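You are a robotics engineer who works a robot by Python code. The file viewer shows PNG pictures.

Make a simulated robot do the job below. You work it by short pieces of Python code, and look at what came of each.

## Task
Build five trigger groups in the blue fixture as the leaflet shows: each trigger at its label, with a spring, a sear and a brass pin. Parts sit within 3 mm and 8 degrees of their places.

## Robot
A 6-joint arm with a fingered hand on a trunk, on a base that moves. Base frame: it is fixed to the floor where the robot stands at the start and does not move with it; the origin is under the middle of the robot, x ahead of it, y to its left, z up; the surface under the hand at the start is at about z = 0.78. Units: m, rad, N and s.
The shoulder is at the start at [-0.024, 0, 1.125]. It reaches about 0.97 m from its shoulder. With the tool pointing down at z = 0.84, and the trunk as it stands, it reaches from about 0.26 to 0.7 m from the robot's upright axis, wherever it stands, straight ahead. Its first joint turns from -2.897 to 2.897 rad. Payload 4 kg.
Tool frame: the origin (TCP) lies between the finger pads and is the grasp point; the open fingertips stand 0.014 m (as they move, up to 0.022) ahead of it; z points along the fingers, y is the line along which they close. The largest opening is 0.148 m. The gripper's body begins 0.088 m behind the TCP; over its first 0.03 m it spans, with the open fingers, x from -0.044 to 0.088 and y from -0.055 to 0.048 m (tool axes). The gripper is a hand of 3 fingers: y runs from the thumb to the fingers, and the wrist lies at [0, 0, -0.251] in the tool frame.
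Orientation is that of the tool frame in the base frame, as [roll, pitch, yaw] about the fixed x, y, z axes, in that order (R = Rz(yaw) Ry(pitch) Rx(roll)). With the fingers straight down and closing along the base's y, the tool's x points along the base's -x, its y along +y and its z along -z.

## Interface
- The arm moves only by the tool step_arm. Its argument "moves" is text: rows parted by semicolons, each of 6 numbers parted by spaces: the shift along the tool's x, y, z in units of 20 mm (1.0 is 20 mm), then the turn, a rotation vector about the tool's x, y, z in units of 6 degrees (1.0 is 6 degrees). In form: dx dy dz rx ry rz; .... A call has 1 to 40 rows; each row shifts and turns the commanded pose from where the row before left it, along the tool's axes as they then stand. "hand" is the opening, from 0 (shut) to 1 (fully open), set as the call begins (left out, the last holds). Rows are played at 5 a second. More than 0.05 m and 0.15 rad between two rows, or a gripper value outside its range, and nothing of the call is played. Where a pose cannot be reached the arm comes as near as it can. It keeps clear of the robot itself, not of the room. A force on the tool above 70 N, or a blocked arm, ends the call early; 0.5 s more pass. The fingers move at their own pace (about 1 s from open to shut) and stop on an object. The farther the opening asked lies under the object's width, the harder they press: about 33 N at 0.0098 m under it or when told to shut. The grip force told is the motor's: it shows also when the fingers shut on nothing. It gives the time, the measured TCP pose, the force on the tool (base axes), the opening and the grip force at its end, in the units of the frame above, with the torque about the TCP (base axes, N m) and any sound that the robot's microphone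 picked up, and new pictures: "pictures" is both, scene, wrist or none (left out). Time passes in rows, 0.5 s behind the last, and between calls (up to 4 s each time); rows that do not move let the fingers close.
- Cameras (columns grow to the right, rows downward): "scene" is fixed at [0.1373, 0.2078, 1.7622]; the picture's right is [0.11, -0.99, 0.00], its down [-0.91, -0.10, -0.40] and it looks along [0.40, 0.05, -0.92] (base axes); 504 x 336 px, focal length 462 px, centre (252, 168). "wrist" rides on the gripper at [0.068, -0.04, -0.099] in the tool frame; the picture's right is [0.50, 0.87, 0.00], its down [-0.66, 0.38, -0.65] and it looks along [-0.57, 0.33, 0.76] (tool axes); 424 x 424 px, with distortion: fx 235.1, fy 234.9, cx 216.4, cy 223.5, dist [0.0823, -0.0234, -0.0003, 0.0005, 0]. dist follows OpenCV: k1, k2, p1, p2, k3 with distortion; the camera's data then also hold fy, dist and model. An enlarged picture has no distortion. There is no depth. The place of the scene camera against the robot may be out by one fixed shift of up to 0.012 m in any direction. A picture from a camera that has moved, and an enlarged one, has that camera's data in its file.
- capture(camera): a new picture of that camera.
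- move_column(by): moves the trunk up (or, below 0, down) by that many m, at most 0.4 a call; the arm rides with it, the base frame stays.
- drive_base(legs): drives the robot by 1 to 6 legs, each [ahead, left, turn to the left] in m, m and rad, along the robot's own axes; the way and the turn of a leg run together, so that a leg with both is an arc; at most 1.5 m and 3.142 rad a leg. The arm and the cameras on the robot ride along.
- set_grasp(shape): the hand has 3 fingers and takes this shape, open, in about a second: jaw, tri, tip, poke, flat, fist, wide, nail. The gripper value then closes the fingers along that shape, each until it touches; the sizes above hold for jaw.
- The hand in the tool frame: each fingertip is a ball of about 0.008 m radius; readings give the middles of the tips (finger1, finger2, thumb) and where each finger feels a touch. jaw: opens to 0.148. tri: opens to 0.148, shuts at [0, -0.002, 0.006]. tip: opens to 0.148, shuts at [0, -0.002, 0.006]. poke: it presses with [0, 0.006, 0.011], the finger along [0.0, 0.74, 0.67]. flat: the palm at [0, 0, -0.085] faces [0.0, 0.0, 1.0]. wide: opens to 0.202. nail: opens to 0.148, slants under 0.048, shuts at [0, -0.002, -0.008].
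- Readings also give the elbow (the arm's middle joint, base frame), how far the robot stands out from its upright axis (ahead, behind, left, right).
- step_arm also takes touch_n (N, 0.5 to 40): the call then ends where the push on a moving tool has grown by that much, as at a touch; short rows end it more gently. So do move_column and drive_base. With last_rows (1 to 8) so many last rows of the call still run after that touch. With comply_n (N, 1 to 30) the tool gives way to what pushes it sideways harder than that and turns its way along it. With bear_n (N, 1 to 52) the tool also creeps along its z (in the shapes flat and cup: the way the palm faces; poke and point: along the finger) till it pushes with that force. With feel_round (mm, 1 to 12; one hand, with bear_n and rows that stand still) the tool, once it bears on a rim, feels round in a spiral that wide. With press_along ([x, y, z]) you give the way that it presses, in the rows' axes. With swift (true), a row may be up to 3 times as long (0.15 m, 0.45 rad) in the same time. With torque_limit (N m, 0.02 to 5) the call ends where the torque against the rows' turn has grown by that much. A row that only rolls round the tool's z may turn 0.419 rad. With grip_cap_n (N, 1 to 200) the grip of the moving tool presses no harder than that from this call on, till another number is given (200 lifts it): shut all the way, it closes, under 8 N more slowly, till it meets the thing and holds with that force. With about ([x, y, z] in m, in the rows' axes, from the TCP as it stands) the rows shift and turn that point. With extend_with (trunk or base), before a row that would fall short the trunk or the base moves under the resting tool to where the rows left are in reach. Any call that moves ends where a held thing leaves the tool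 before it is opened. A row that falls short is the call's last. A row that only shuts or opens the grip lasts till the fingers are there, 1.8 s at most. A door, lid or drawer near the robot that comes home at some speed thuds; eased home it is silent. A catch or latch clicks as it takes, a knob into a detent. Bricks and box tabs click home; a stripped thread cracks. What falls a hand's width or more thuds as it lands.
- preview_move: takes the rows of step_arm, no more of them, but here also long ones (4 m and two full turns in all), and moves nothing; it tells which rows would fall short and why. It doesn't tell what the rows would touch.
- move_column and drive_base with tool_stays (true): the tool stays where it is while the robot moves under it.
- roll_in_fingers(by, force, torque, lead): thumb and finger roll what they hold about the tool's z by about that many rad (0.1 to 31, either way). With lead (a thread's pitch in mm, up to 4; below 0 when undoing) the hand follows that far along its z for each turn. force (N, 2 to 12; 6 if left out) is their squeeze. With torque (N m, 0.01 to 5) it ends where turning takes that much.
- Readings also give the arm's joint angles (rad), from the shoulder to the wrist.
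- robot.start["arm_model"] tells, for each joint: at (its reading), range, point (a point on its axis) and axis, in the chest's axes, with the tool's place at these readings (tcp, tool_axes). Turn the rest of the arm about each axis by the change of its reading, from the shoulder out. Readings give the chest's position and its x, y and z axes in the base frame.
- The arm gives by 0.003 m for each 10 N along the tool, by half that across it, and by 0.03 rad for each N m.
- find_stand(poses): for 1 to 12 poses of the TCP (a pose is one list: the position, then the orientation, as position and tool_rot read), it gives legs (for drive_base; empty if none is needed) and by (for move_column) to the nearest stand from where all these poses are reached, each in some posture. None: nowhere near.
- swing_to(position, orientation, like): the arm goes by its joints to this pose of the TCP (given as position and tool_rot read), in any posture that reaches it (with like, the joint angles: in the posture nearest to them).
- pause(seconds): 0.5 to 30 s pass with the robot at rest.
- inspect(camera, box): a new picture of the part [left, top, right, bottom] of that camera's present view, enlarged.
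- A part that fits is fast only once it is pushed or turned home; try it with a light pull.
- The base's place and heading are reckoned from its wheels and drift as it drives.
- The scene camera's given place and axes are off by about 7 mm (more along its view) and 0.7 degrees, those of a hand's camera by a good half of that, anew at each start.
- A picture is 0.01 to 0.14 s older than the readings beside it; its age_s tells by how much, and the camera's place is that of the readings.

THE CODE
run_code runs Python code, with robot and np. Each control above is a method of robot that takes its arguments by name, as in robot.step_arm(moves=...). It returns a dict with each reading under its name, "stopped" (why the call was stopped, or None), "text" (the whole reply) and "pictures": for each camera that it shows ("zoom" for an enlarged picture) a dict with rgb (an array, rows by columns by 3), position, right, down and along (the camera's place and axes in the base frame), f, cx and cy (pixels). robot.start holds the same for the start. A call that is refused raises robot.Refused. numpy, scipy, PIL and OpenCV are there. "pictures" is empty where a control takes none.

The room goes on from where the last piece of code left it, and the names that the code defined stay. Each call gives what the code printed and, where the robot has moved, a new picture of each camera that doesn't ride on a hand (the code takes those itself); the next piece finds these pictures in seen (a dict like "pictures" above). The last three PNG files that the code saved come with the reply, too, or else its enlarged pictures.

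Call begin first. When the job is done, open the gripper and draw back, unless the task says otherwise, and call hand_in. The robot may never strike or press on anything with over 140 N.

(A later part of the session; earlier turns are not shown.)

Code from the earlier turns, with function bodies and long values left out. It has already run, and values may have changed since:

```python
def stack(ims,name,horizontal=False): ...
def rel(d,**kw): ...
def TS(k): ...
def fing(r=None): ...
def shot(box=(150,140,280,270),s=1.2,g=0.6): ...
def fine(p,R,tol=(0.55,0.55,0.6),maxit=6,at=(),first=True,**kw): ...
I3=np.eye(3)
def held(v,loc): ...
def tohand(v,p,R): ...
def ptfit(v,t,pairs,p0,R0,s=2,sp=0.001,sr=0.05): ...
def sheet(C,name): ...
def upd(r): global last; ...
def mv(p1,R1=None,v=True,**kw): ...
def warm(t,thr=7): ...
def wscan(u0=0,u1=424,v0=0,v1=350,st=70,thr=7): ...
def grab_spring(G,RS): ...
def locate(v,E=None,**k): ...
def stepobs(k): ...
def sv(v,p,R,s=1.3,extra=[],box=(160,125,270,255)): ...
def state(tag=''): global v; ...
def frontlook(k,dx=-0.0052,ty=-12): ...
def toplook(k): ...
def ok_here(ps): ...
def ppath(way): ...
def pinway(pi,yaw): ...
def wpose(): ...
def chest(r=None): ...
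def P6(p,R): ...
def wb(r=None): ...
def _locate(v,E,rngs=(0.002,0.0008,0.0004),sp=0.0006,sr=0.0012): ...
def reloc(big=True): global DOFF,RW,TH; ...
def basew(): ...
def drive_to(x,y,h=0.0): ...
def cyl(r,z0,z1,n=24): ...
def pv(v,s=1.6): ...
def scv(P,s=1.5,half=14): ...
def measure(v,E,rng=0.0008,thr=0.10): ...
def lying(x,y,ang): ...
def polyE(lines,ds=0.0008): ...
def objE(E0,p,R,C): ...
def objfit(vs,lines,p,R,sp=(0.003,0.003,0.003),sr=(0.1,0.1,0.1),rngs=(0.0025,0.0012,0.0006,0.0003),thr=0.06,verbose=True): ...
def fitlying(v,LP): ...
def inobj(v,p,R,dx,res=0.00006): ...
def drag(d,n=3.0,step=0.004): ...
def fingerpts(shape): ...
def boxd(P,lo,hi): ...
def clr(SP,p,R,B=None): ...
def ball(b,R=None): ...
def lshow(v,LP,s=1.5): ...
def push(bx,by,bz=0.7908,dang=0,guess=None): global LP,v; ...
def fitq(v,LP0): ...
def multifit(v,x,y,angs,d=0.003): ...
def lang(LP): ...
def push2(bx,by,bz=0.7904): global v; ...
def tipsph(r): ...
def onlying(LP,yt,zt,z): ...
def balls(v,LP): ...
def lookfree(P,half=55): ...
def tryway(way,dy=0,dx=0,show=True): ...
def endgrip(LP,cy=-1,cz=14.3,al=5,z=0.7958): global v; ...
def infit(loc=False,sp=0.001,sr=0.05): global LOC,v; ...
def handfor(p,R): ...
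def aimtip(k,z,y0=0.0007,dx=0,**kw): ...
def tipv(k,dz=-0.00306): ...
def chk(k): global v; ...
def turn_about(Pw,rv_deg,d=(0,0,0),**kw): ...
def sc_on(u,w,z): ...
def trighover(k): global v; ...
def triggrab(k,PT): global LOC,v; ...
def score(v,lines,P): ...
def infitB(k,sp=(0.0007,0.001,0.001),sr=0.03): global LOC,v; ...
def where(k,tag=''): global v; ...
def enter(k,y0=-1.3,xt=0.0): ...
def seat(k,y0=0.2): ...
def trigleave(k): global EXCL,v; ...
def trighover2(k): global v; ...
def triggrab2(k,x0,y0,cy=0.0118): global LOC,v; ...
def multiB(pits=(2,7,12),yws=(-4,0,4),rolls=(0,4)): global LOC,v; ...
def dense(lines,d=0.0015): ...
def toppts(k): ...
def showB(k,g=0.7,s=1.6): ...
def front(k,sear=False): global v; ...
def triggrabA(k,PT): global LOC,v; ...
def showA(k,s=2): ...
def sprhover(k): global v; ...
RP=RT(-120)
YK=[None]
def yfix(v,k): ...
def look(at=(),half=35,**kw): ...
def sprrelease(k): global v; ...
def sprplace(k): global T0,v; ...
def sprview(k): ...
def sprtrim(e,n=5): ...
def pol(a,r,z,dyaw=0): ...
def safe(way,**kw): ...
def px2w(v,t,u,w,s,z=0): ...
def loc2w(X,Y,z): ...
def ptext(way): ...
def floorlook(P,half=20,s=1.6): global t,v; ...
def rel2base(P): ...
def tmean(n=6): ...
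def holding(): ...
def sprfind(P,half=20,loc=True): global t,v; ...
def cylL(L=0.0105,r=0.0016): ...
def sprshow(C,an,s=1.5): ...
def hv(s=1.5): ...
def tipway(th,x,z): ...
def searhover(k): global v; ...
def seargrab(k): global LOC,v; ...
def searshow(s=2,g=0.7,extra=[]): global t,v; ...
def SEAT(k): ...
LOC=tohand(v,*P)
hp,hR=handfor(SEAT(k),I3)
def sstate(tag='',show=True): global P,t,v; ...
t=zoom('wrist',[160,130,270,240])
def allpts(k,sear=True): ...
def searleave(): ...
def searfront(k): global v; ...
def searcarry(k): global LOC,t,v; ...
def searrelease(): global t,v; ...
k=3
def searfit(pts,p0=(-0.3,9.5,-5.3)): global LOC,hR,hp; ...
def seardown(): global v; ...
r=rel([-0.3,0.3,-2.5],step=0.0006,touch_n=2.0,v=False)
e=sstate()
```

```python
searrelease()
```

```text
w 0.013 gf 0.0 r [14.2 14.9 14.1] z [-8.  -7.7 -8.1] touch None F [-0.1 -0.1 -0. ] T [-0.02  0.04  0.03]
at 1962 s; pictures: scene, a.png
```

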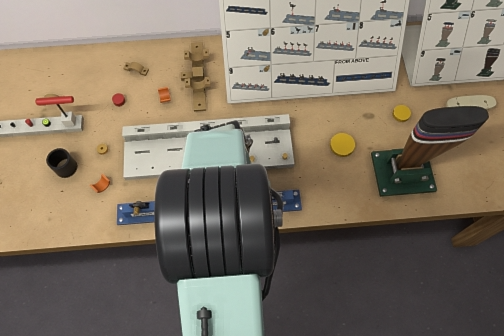

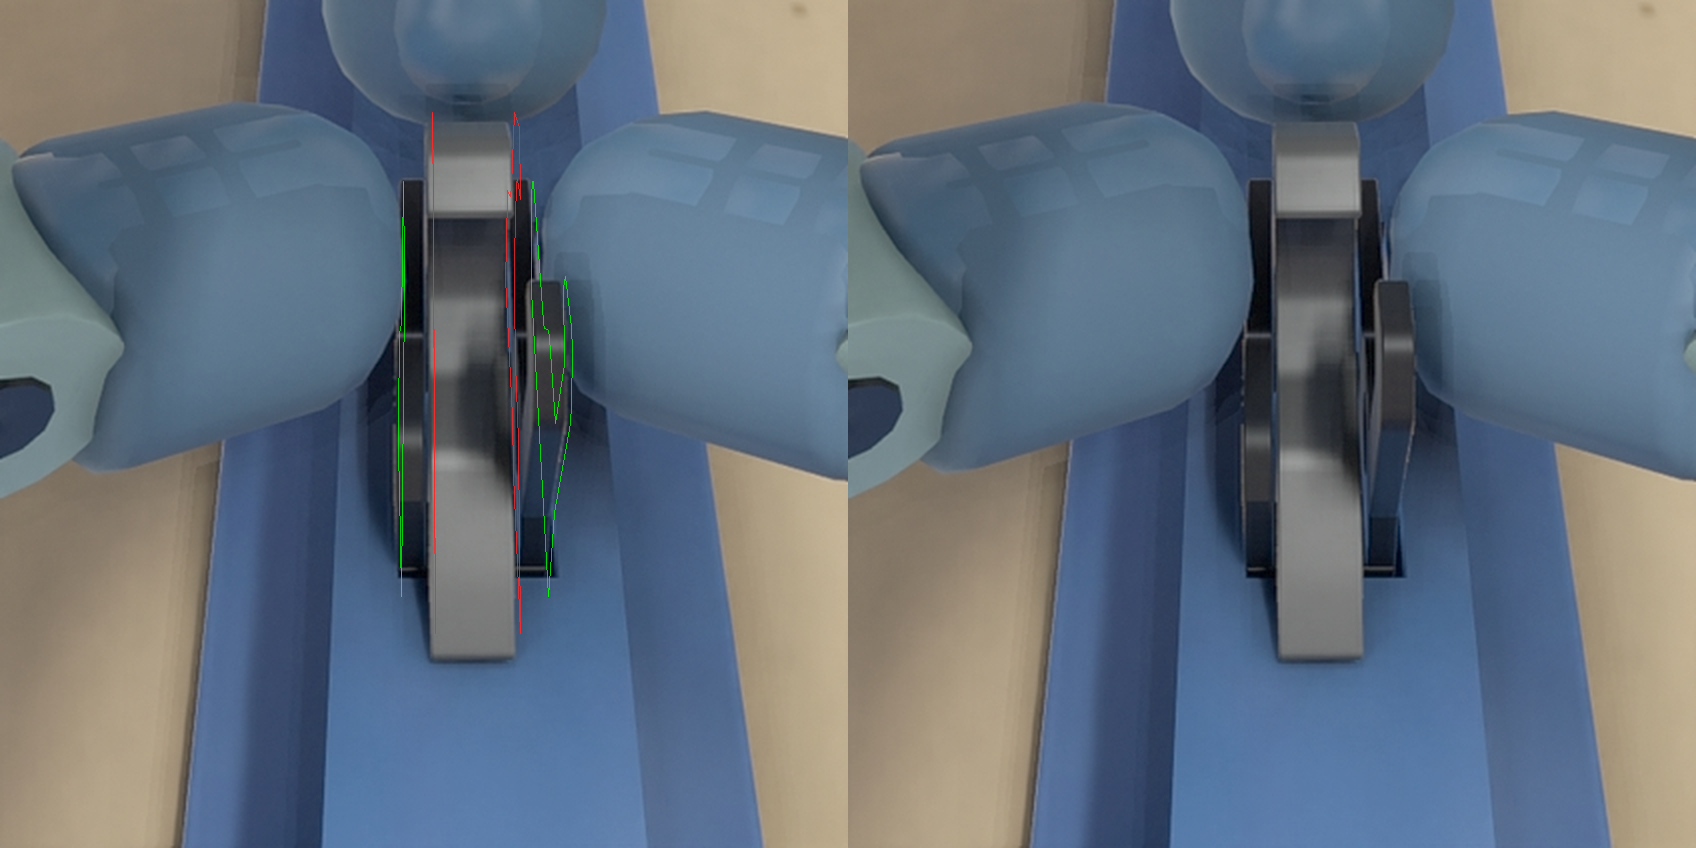

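```python
searleave()
ims=searfront(k); stack(ims,'a.png',True)
```

```text
w 0.018 gf 0.1 r [17.3 17.2 18. ] z [-7.8 -7.8 -8.2] touch None F [-0.6  0.5 -0.5] T [0. 0. 0.] 
3 (453, 0.89) trig [0.19 0.45 0.54] [-0.4 -0.1 -0.4] sear rel trig [-0.15  8.23  9.14] [-2.8  0.3  0.2]
at 1971 s; pictures: scene, a.png
```

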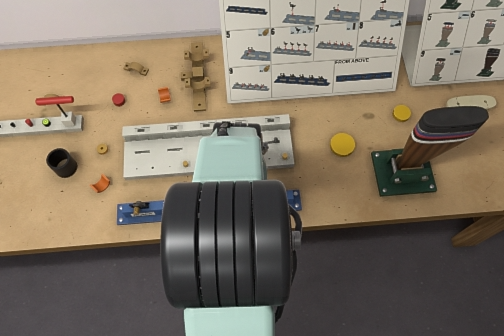

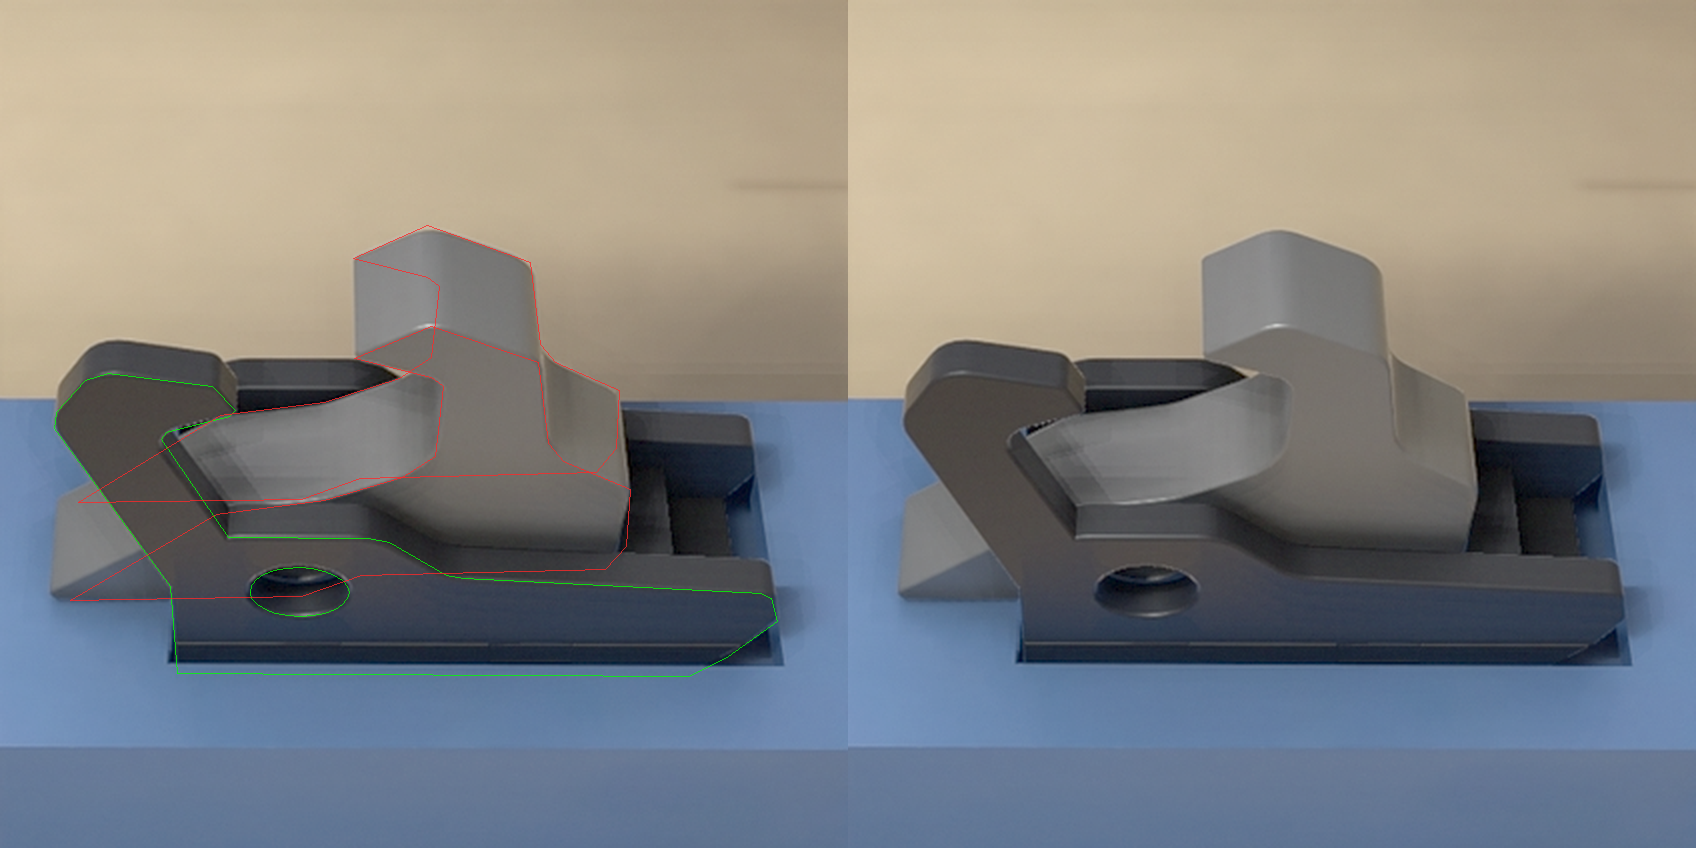

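```python
k=4
p=wpose()[0]; mv([p[0],p[1],0.895],wpose()[1],v=False)
mv([0.56,TS(k)[1],0.895],RP,v=False)
im=searhover(k); im.save('a.png'); fing()
```

```text
look: TCP [660.17  88.23 824.9 ] corr [ 0.5 -0.1  0.6  0.4 -0.6  0.6] edges (138, 0.98)
  w 0.0124 gf 0.0 r [14.7 13.6 13.2] z [-7.8 -8.1 -7.9] touch None F [-0.2 -0.1 -0.3] T [-0.03  0.02  0.  ]
at 1980 s; pictures: scene, a.png
```

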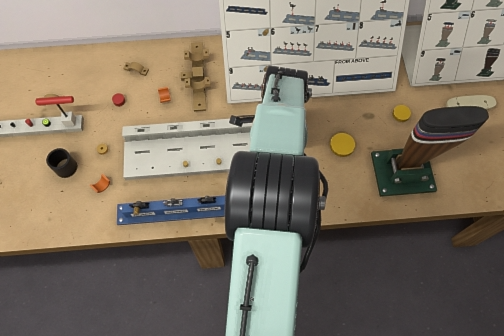

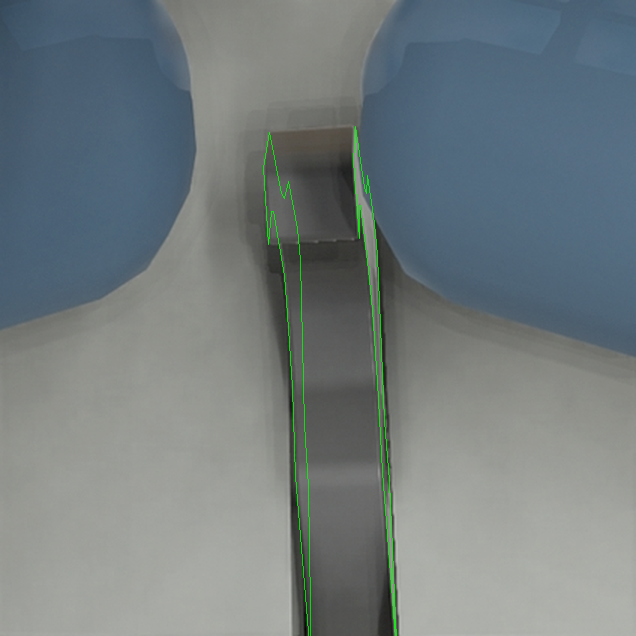

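```python
seargrab(k)
stack([shot()],'a.png')
```

```text
err [ 0.22 -0.79  0.75] [-1.8 -0.1 -0.7] 135 F [ 0.1 -0.2  0.2]
  err [-2.25  0.54  1.19] [-1.3 -0.2 -0.7] 122 F [-0.1 -0.  -0.3]
  err [-0.37 -0.65  0.24] [-1.5 -0.3 -0.9] 115 F [-0.4  0.  -0.1]
  err [-0.38 -0.64  0.22] [-1.4 -0.3 -1. ] 116 F [-0.5  0.2 -0. ]
  err [-0.29  0.35  0.23] [-1.5 -0.  -0.9] 120 F [ 0.  -0.4 -0.5]
TCP-sear [-0.69 -8.15  6.23]
  w 0.0044 gf 8.1 r [9.4 8.1 8.7] z [-9.1 -8.8 -8.9] touch [[0.0052, 0.001, -0.0097], [-0.0025, -0.0004, -0.0055], [0.0021, -0.003, -0.0084]] F [-0.2 -0.5 -0.1] T [-0.02 -0.01 -0.02] 
  w 0.005 gf 5.3 r [9.9 8.7 9.2] z [-8.8 -7.7 -9.3] touch [[0.0052, 0.0015, -0.0102], [-0.0023, -0.0001, -0.0076], [0.0023, -0.0043, -0.0089]] F [ 0.4 -1.1  0.1] T [-0.01  0.01  0.02] 
  w 0.005 gf 6.2 r [9.9 9.1 9.2] z [-8.8 -9.1 -9.3] touch [[0.0048, 0.0001, -0.0103], [-0.002, 0.0003, -0.008], [0.0015, -0.0041, -0.009]] F [ 0.1  0.2 -0.3] T [-0.01  0.01 -0.02]
at 1993 s; pictures: scene, a.png
```

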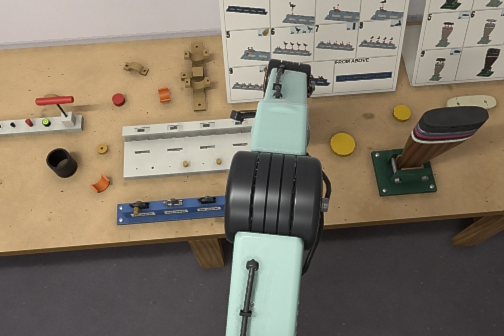

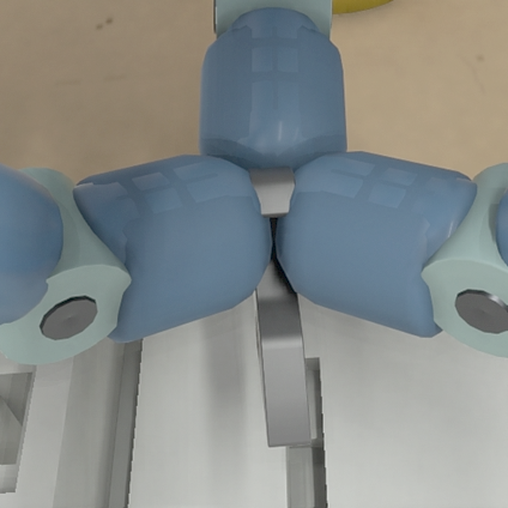

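```python
searcarry(k)
```

```text
w 0.0046 gf 5.9 r [9.9 9.5 9.2] z [-9.4 -8.7 -9.3] touch [[0.0038, 0.0009, -0.0081], [-0.0025, 0.0017, -0.0068], [0.0019, -0.0029, -0.0077]] F [-0.3  0.3  0.2] T [-0.04 -0.02 -0.02] 
touch rel TCP [3.1 4.2 6.5]
touch rel TCP [ 0.2 -3.6  6.7]
touch rel TCP [-2.   2.5  8.1]
tip [9.  4.6 8.7]
tip [-0.4 -9.5  8.7]
tip [-7.9  4.7  9.3]
at 1997 s; pictures: scene, a.png
```

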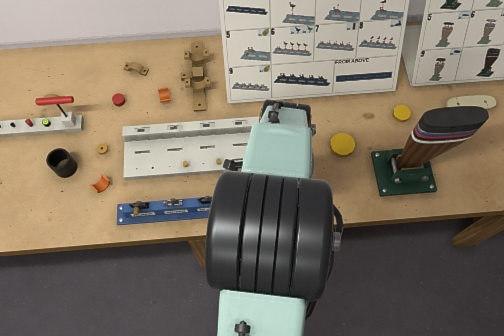

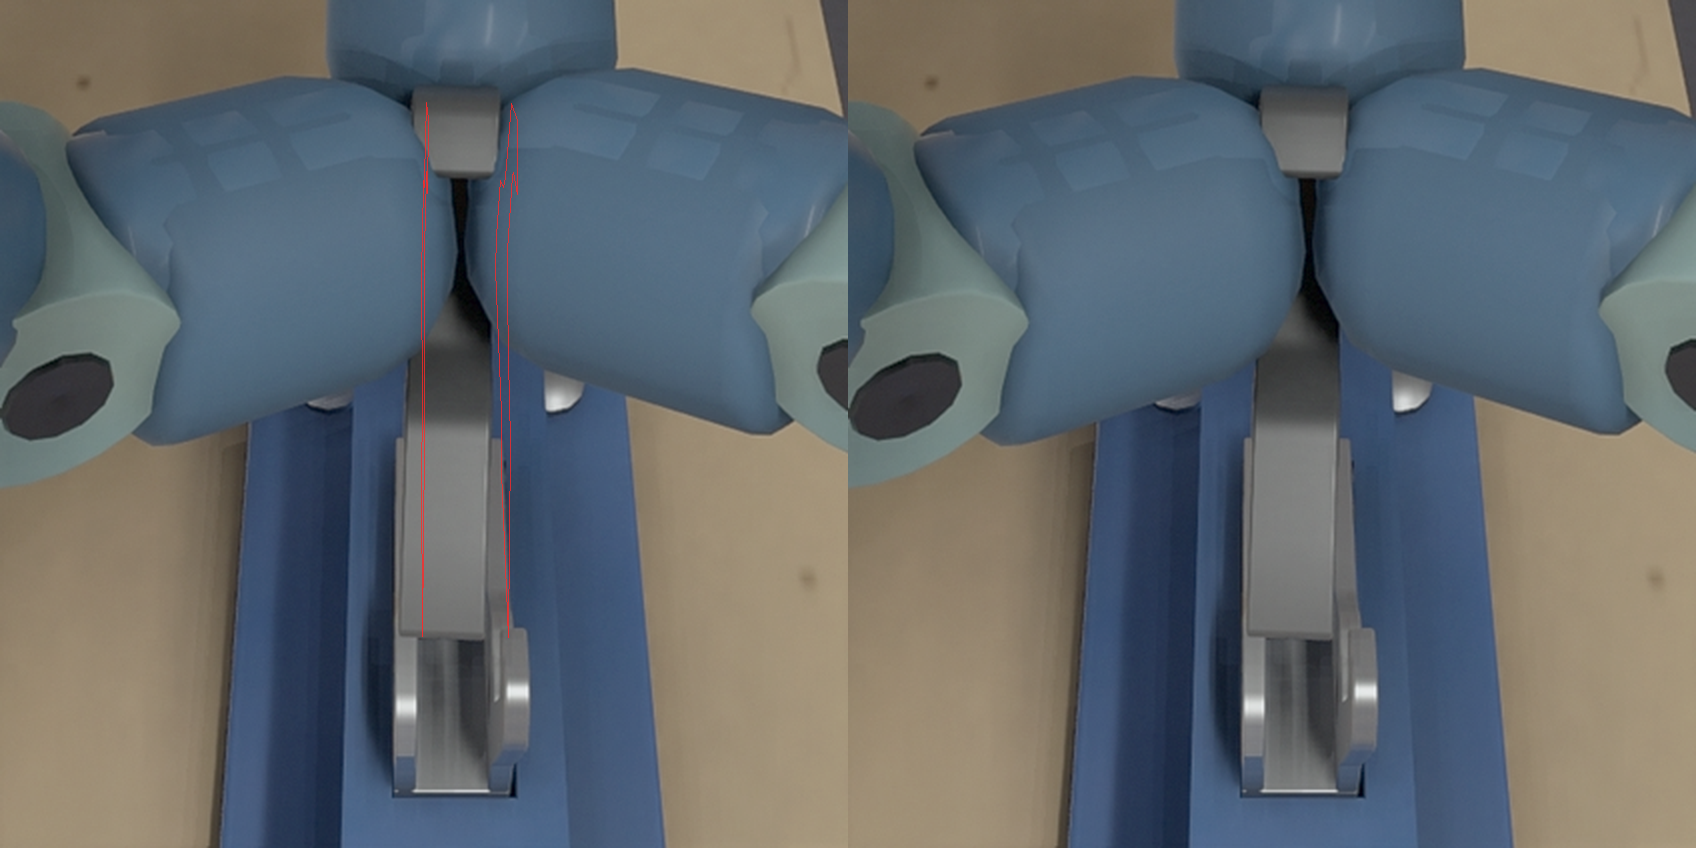

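```python
searfit([(414,87),(499,87),(458,178),(405,438),(488,440),(399,634),(484,638)],p0=(0.8,9.3,-4.7))
YK[0]=k
mv(hp+[0.0007,0,0.045],hR,v=False,astep=0.03)
v=fine(hp+[0.0008,0.0002,0.030],hR,tol=(0.45,0.55,1.5),maxit=6)
e=sstate(); fing()
```

```text
shift [0.17 0.83 0.47] turn deg [ 2.6 -0.7 -1. ] res 5.5
[ 0.97 10.13 -4.23] [ 7.2 -0.7 -1. ]
  err [ 0.17 -2.51  1.86] [ 1.2 -0.1 -0.5] 126 F [ 0.3 -0.1 -0.2]
  err [1.45 0.5  0.89] [ 0.2 -0.3 -1.1] 124 F [0.  0.2 0.1]
  err [ 0.46  0.49 -0.21] [ 1.1 -0.3 -0.4] 128 F [ 0.   0.2 -0.3]
  err [ 0.48  0.51 -0.17] [ 1.1 -0.2 -0.4] 128 F [-0.2 -0.   0.2]
  err [-0.66 -0.49 -0.29] [ 1.6 -0.8 -0.6] 127 F [-0.   0.1  0.1]
  err [ 0.5  0.5 -0.3] [ 1.3 -0.5 -0.2] 120 F [-0.3  0.1 -0.1]
 [ 1.28  0.72 29.75] [ 0.1 -0.  -0. ] (119, 0.94) yfix -1.0 F [ 0.3  0.1 -0.5]
  w 0.0047 gf 5.6 r [10.1  9.5  8.4] z [-8.7 -8.7 -8.5] touch [[0.0057, 0.001, -0.0072], [-0.0025, 0.0021, -0.0084], [0.0023, -0.0035, -0.0066]] F [ 0.3  0.1 -0.5] T [ 0.02  0.04 -0.01]
at 2005 s; pictures: scene, a.png
```

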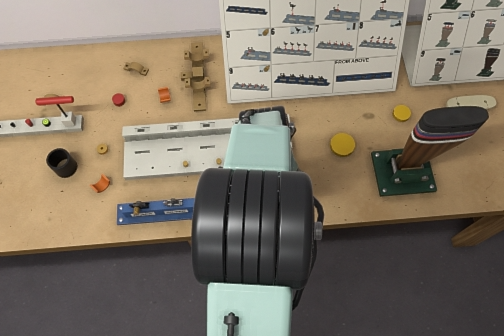

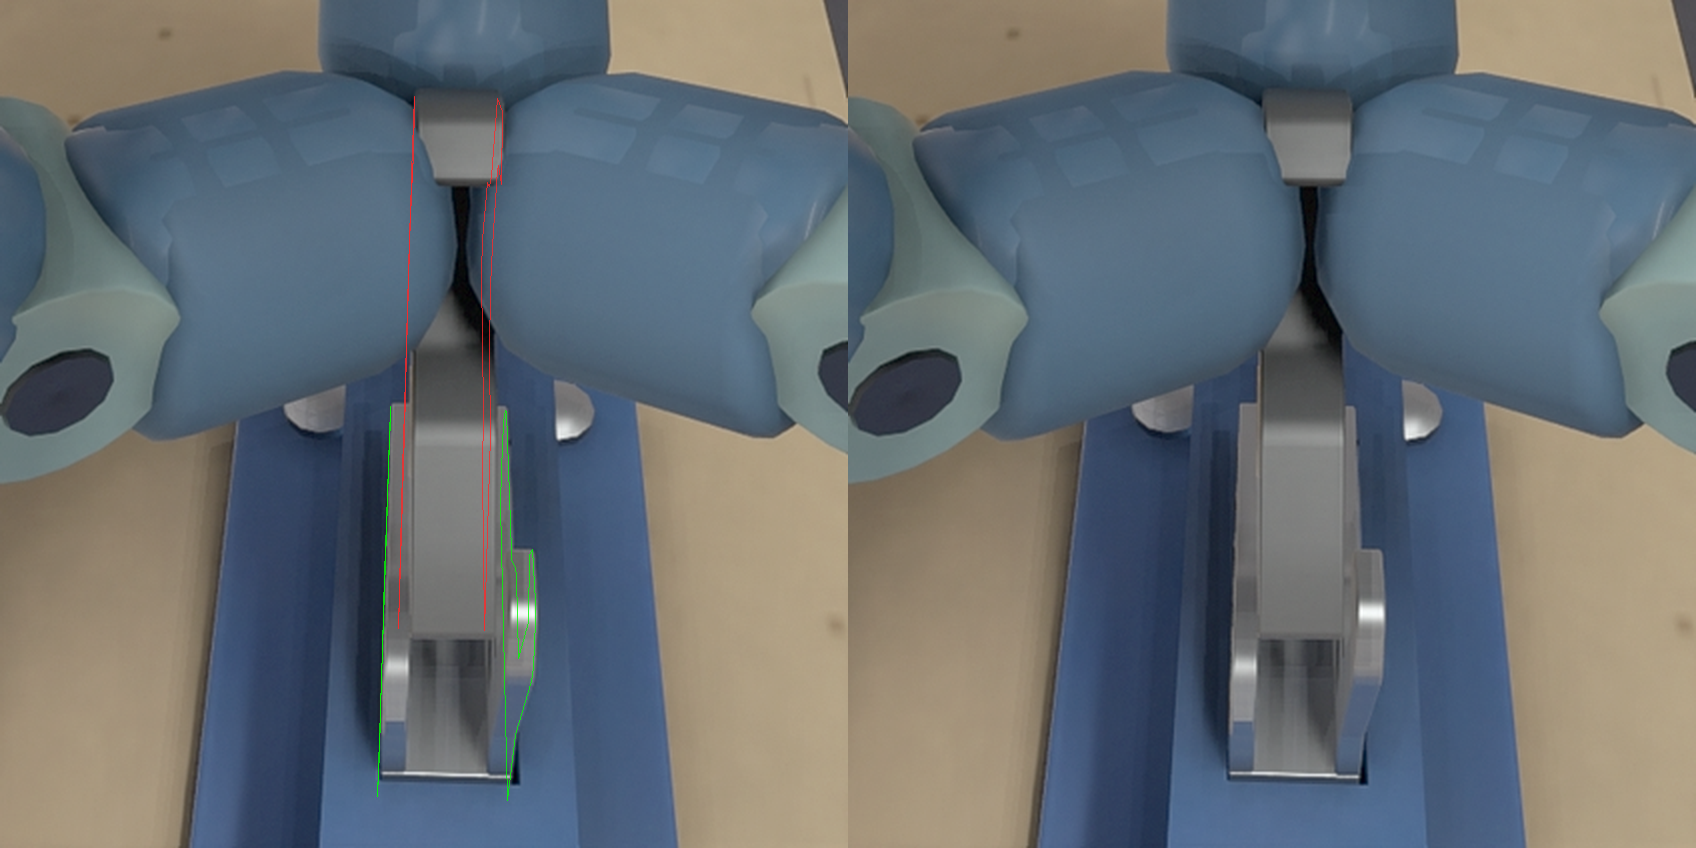

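```python
def searrefit(pts):
    global LOC,hp,hR
    mod=[(2.8,-11,16.1),(-2.8,-11,16.1),(0,-2.4,16.4),(2.8,5.6,1.5),(-2.8,5.6,1.5),(2.8,14.5,-7.5),(-2.8,14.5,-7.5)]
    P=ptfit(v,t,list(zip(mod,pts)),*held(v,LOC),sp=0.00012)
    P=ptfit(v,t,list(zip(mod,pts)),*P,sp=0.00008)
    LOC=tohand(v,*P); hp,hR=handfor(SEAT(k),I3)
searrefit([(418,89),(502,89),(461,185),(414,440),(495,441),(410,637),(495,638)])
v=fine(hp+[0.0008,0.0002,0.028],hR,tol=(0.5,0.6,1.5),maxit=5)
e=sstate(); fing()
```

```text
shift [-0.23  0.24  0.13] turn deg [-0.9 -0.8  2. ] res 5.0
shift [-0.06  0.08  0.07] turn deg [ 0.   0.4 -0.4] res 4.9
  err [-0.72  0.12  1.17] [-4.7 -0.4  2.3] 124 F [ 0.3  0.3 -0.4]
  err [0.26 0.03 0.1 ] [-4.8 -0.4  1.9] 111 F [ 0.  -0.2 -0.1]
 [ 1.03  0.25 28.09] [-0.3 -0.   0.1] (113, 0.92) yfix -0.95 F [0.3 0.3 0.4]
  w 0.0047 gf 5.7 r [10.1  9.5  8.4] z [-8.7 -8.7 -8.5] touch [[0.0045, 0.0009, -0.0079], [-0.0028, 0.0016, -0.0086], [0.0023, -0.0041, -0.0081]] F [0.3 0.3 0.4] T [-0.02  0.02 -0.03]
at 2008 s; pictures: scene, a.png
```

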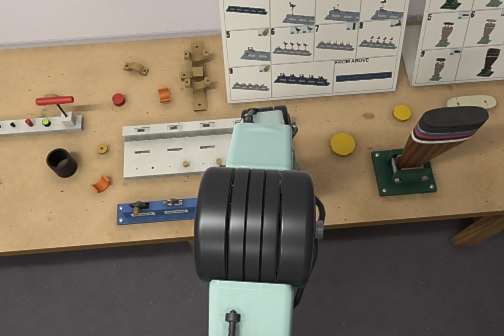

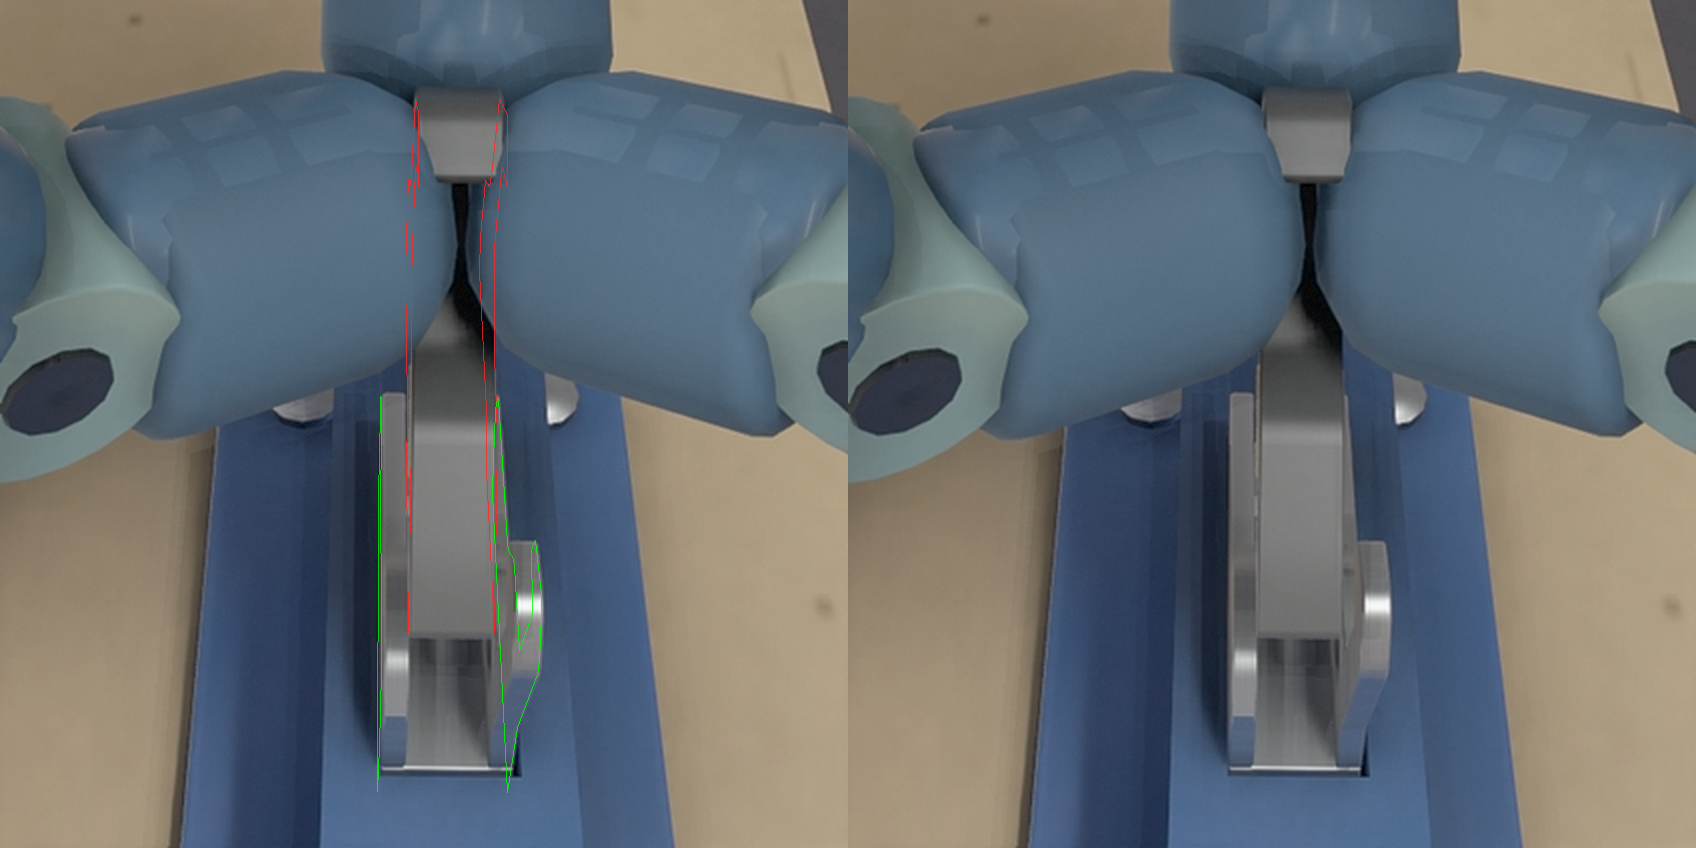

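```python
r=mv(hp+[0.0007,0.0002,0.014],hR,step=0.002,touch_n=2.0,v=False); print(r['stopped'])
if not r['stopped']: v=fine(hp+[0.0001,0.0003,0.0135],hR,tol=(0.4,0.55,1.2),maxit=6,first=False,touch_n=2.0)
e=sstate(); fing()
```

```text
None
  err [-0.36 -0.22 -0.54] [-4.4  0.1  2.2] 106 F [-0.3  0.4  0. ]
 [-0.28  0.01 12.92] [-0.2  0.   0.1] (104, 0.98) yfix -0.05 F [-0.3 -0.   0.1]
  w 0.0054 gf 5.5 r [10.1 10.3  8.4] z [-8.7 -9.5 -8.5] touch [[0.0053, 0.0012, -0.0079], [-0.0026, 0.0005, -0.0082], [0.002, -0.0033, -0.0081]] F [-0.3 -0.   0.1] T [-0.   -0.02  0.02]
at 2011 s; pictures: scene, a.png
```

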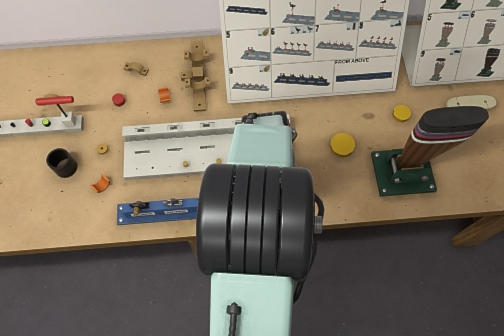

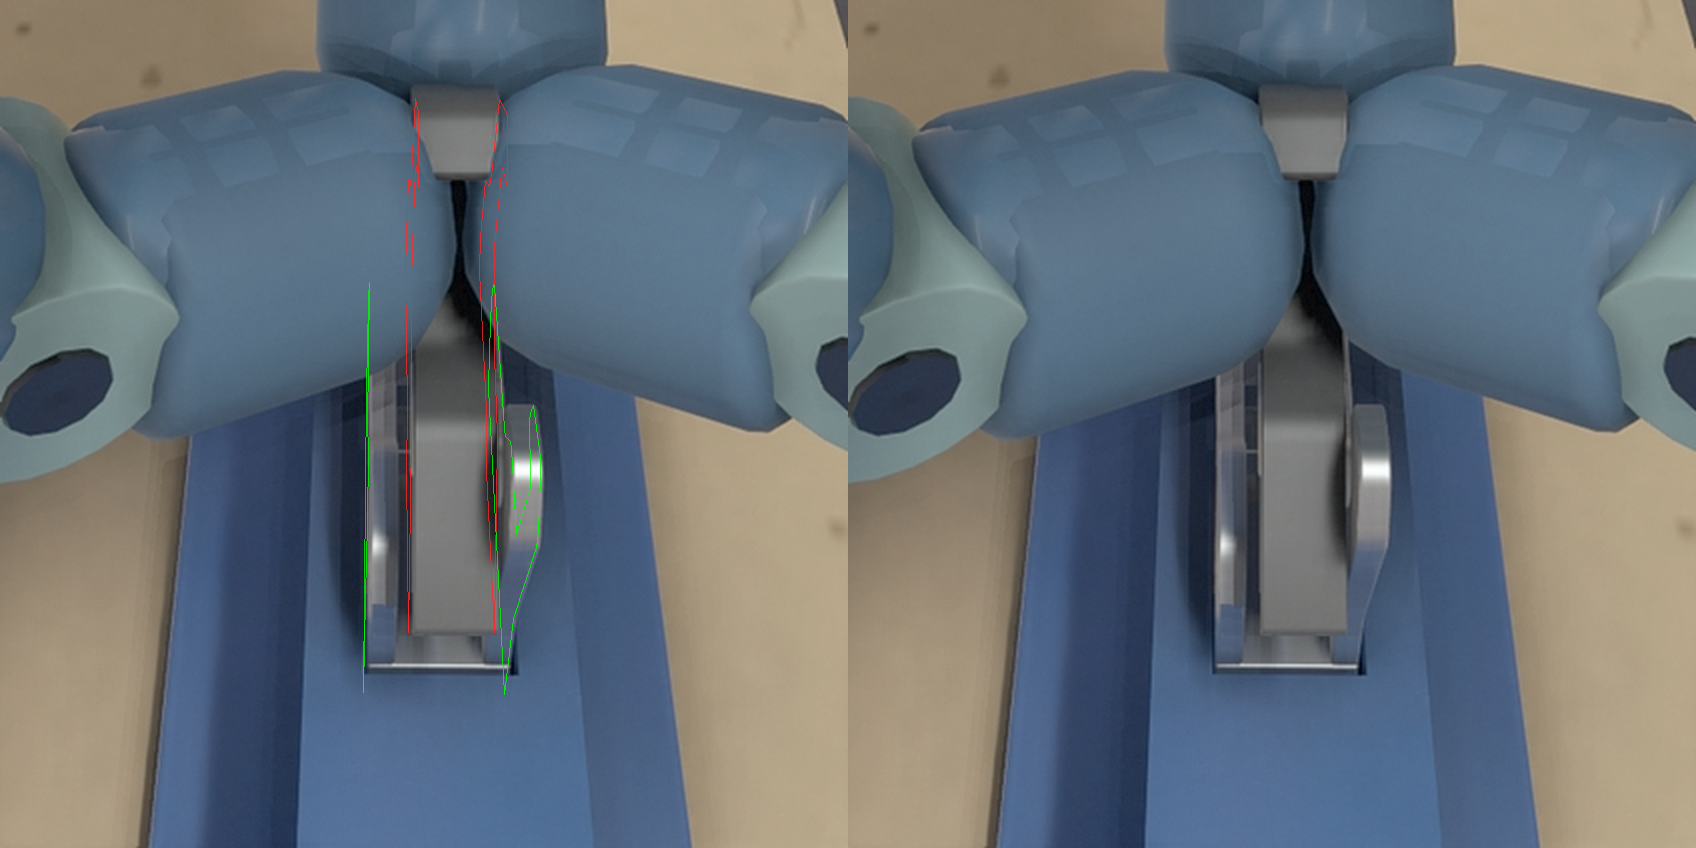

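```python
YK[0]=None
r=rel([0.4,0,-7.5],step=0.001,touch_n=2.0,v=False); print(r['stopped']); fing()
e=sstate()
```

```text
t 2012.4 pW [513.5 103.9 848.1] F [0.4 0.4 1.7] gf 5.2 stopped in row 7: the force on the tool changed by as much a
stopped in row 7: the force on the tool changed by as much as was asked; the commanded pose now lies on the row's line, as far along as the tool got
  w 0.0053 gf 5.2 r [10.1 10.3  9.9] z [-8.7 -9.5 -9.7] touch [[0.0047, 0.0018, -0.0087], [-0.0036, 0.0019, -0.0093], [0.0019, -0.0033, -0.0069]] F [0.4 0.4 1.7] T [-0.01 -0.03 -0.01] stopped in row 7: the force on the tool changed by as much as was asked; the commanded pose now lies on the row's line, as far along as the tool got
 [-1.01  1.37  9.58] [-0.2  0.   0.1] (96, 0.95) yfix 0 F [0.1 0.2 1.5]
at 2013 s; pictures: scene, a.png
```

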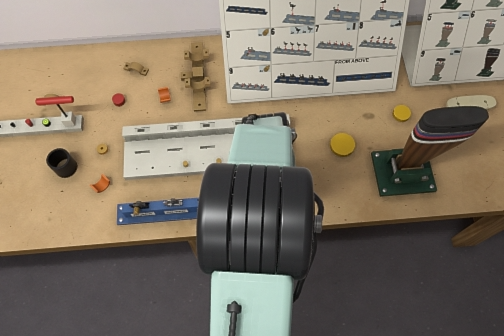

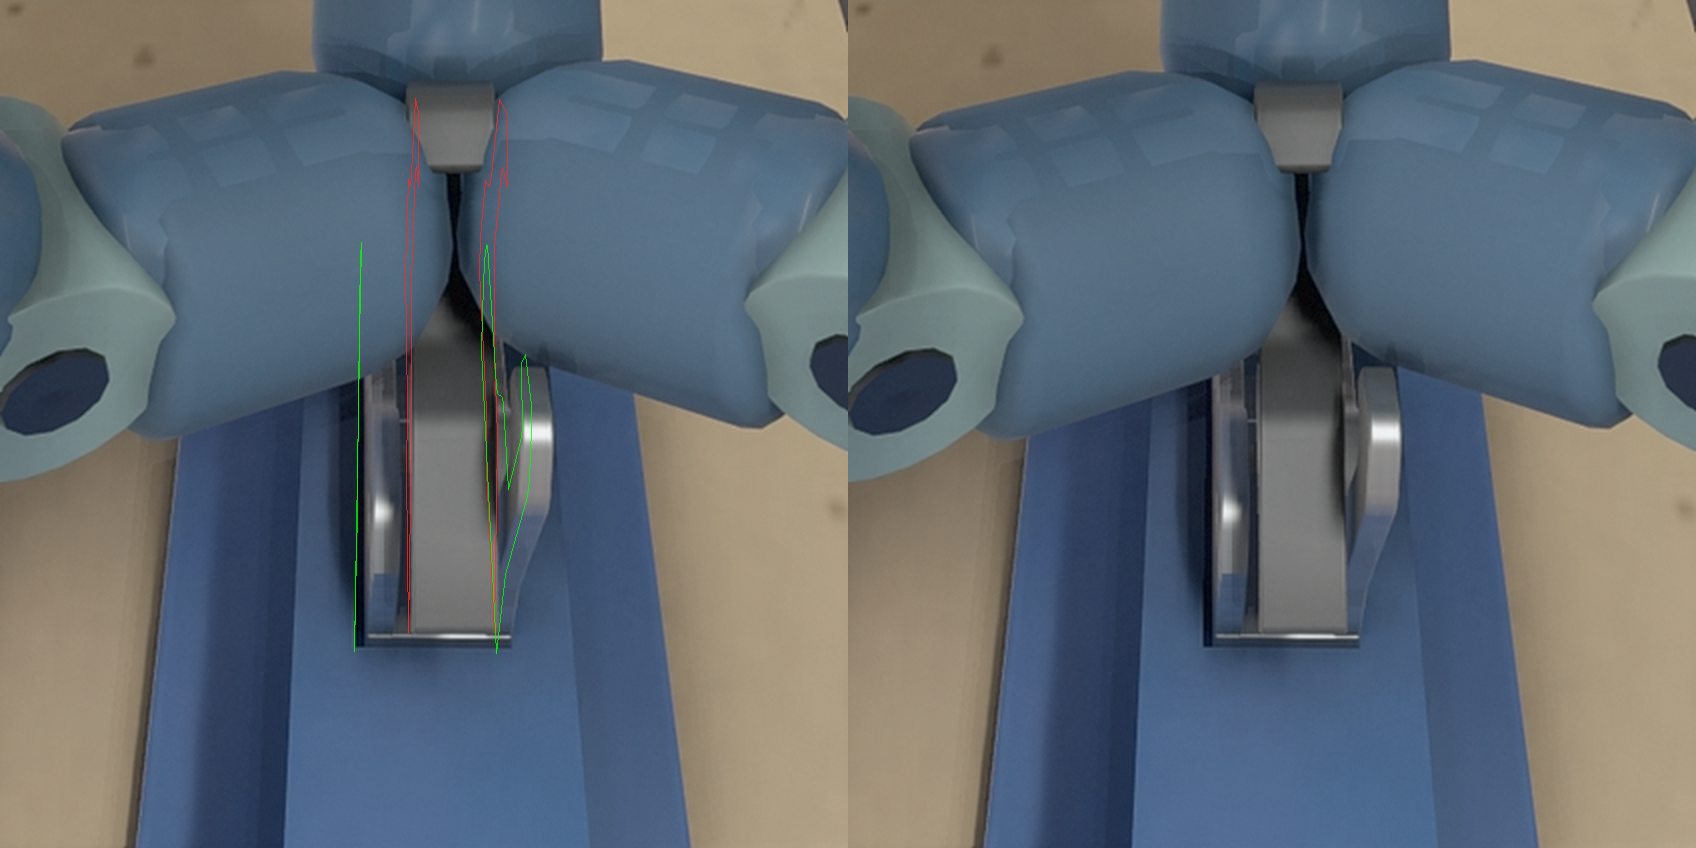

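```python
r=rel([0.9,-0.4,1.0],step=0.0007,v=False); fing()
e=sstate()
```

```text
w 0.0053 gf 5.6 r [10.1 10.3  9.2] z [-8.7 -9.5 -9.2] touch [[0.0047, 0.0025, -0.0102], [-0.0029, 0.0017, -0.0083], [0.0019, -0.0034, -0.0063]] F [ 0.9  0.8 -0.1] T [-0.   -0.01  0.  ] 
 [ 1.14 -0.99 10.42] [-0.3 -0.   0.1] (106, 0.98) yfix 0 F [-0.1 -0.1 -0.1]
at 2014 s; pictures: scene, a.png
```

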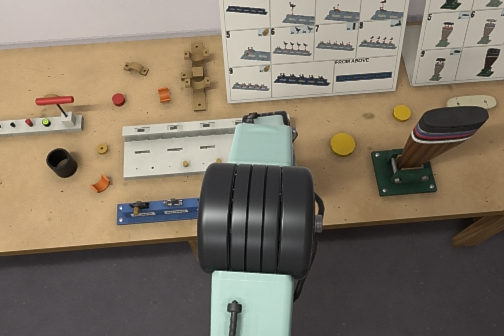

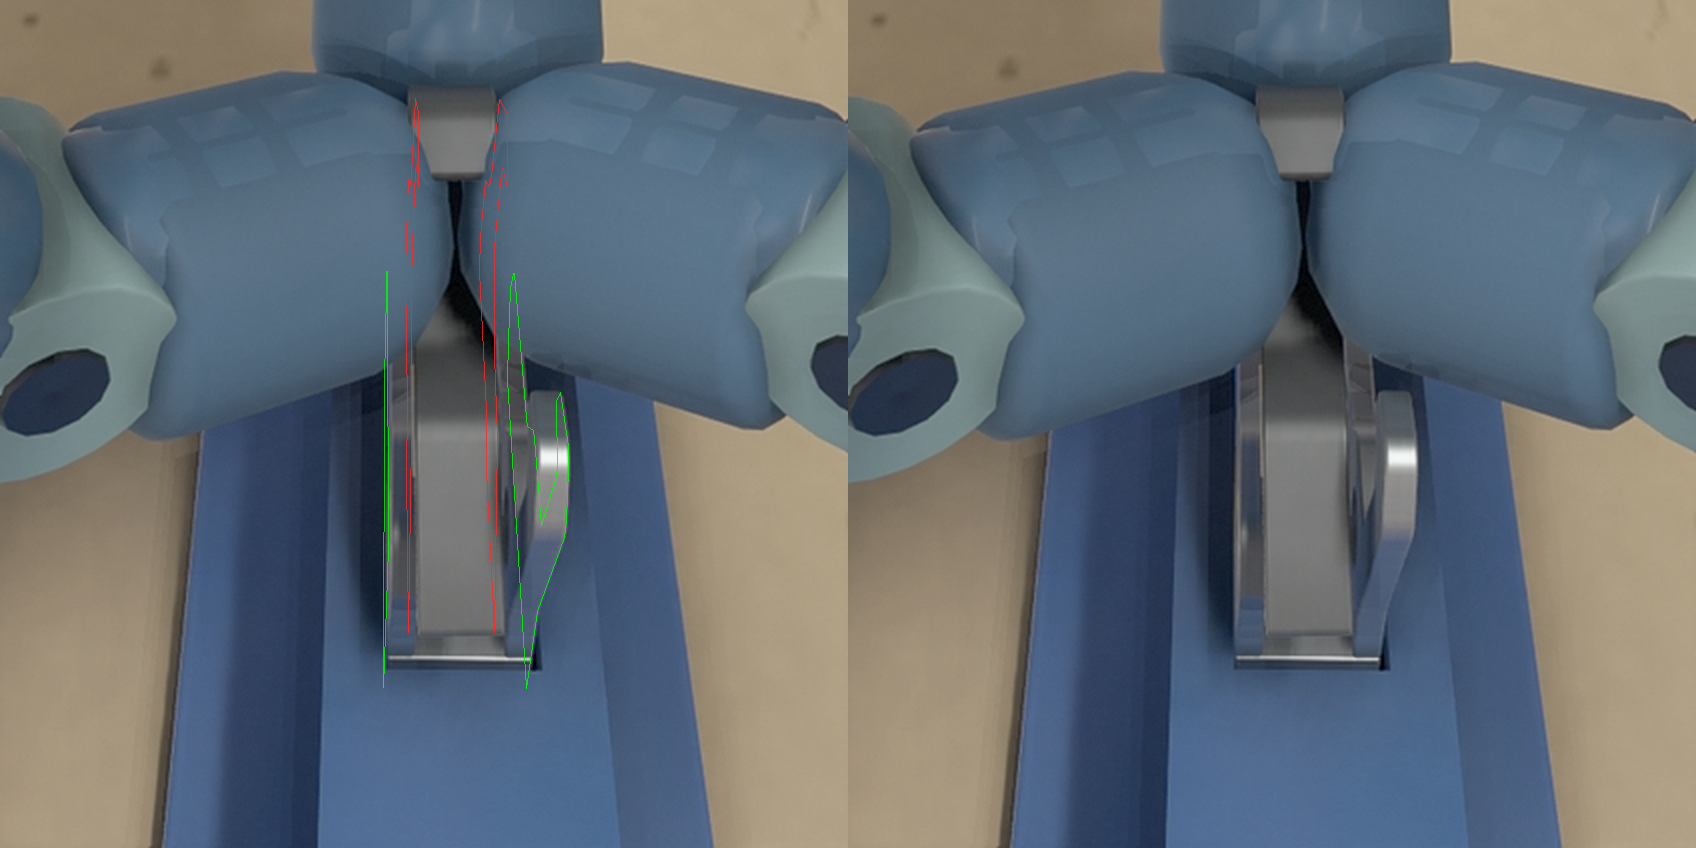

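```python
searrefit([(409,87),(496,87),(456,180),(415,441),(497,441),(418,634),(503,634)])
e=sstate(show=False)
YK[0]=k
v=fine(hp+[0.0001,0.0003,0.012],hR,tol=(0.4,0.6,1.0),maxit=6,touch_n=2.0)
e=sstate(); fing(); YK[0]=None
```

```text
shift [-0.09  0.08  0.24] turn deg [0.4 1.5 0.7] res 4.7
shift [-0.03  0.05  0.09] turn deg [-0.2  0.2 -0.2] res 4.5
 [ 1.01 -0.86 10.75] [0.  1.7 0.6] (103, 0.99) yfix 0 F [0.3 0.  0.1]
  err [ 0.2   0.83 -0.31] [ 3.8  2.1 -2.8] 107 F [-0.1 -0.2 -0.4]
  err [ 0.08 -0.2  -0.3 ] [ 3.4  2.4 -2.7] 107 F [-0.2 -0.5 -0.4]
 [ 0.21  0.13 11.77] [ 0.2  0.1 -0.2] (107, 0.98) yfix -1.2 F [ 0.1 -0.2  0.2]
  w 0.0048 gf 6.1 r [10.1  9.6  8.5] z [-8.7 -9.6 -8.2] touch [[0.0046, 0.0012, -0.009], [-0.003, 0.0026, -0.0086], [0.0025, -0.0033, -0.0084]] F [ 0.1 -0.2  0.2] T [-0.01  0.01 -0.01]
at 2018 s; pictures: scene, a.png
```

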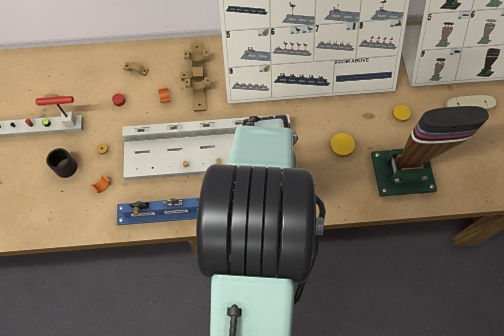

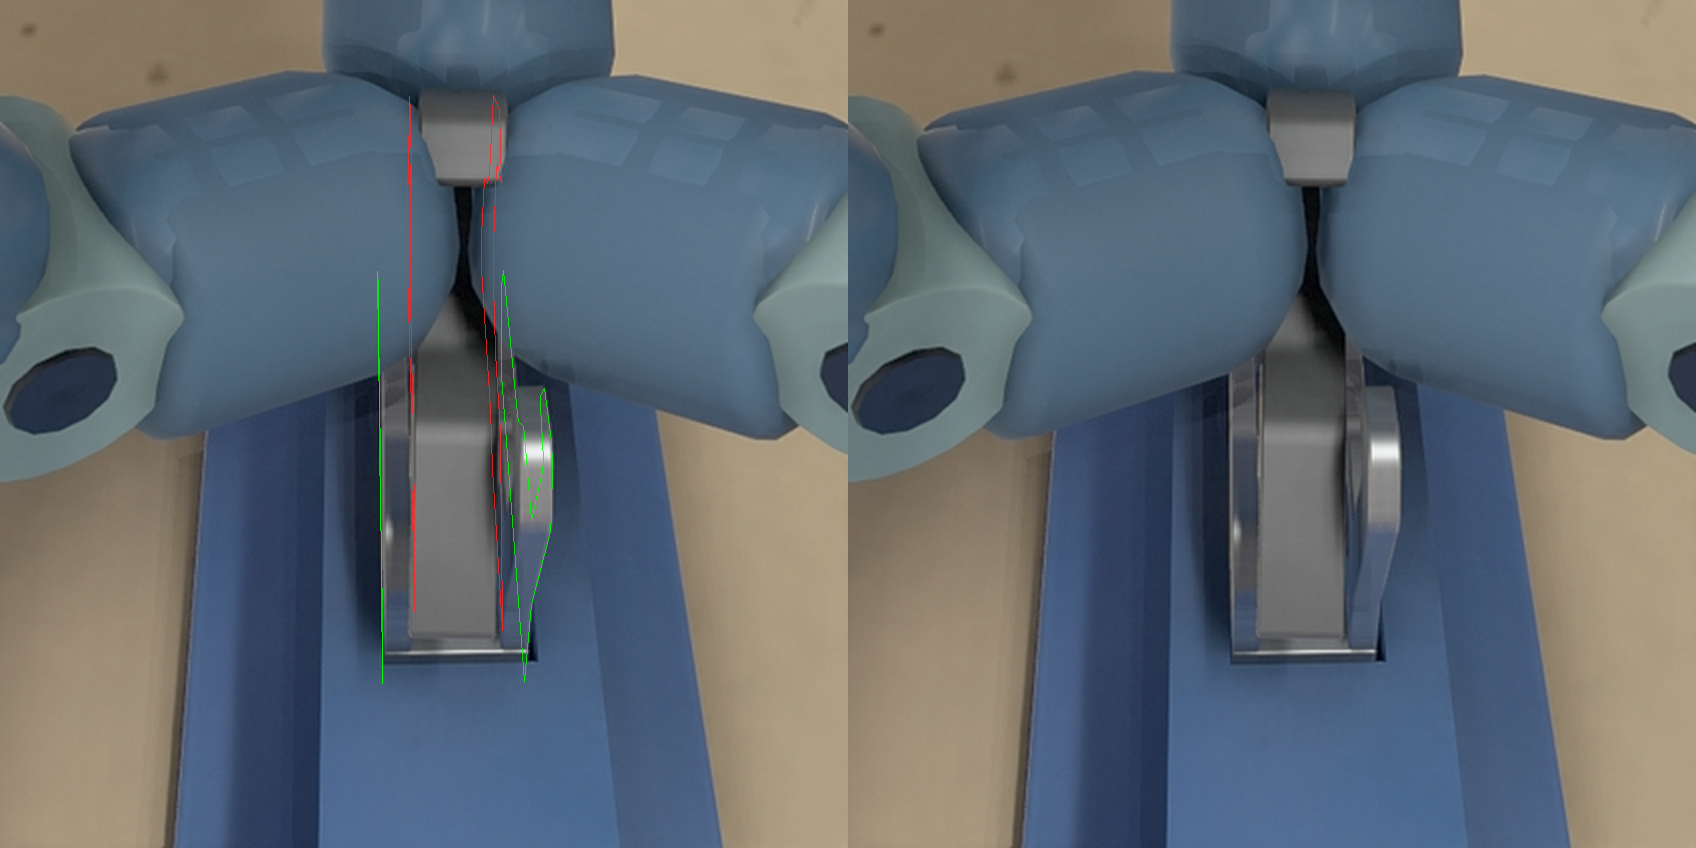

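```python
r=rel([0,0,-6],step=0.0008,touch_n=2.0,v=False); print(r['stopped']); fing()
e=sstate()
```

```text
None
  w 0.0047 gf 5.3 r [10.1  9.2  8.5] z [-8.7 -9.1 -8.2] touch [[0.0047, 0.0015, -0.0074], [-0.0029, 0.0022, -0.0084], [0.0008, -0.0043, -0.0089]] F [-0.2 -0.2 -0.9] T [-0.02 -0.01 -0.03] 
 [-0.26 -0.78  6.19] [ 0.1  0.1 -0.2] (96, 0.98) yfix 0 F [-0.4 -0.2 -0.1]
at 2020 s; pictures: scene, a.png
```

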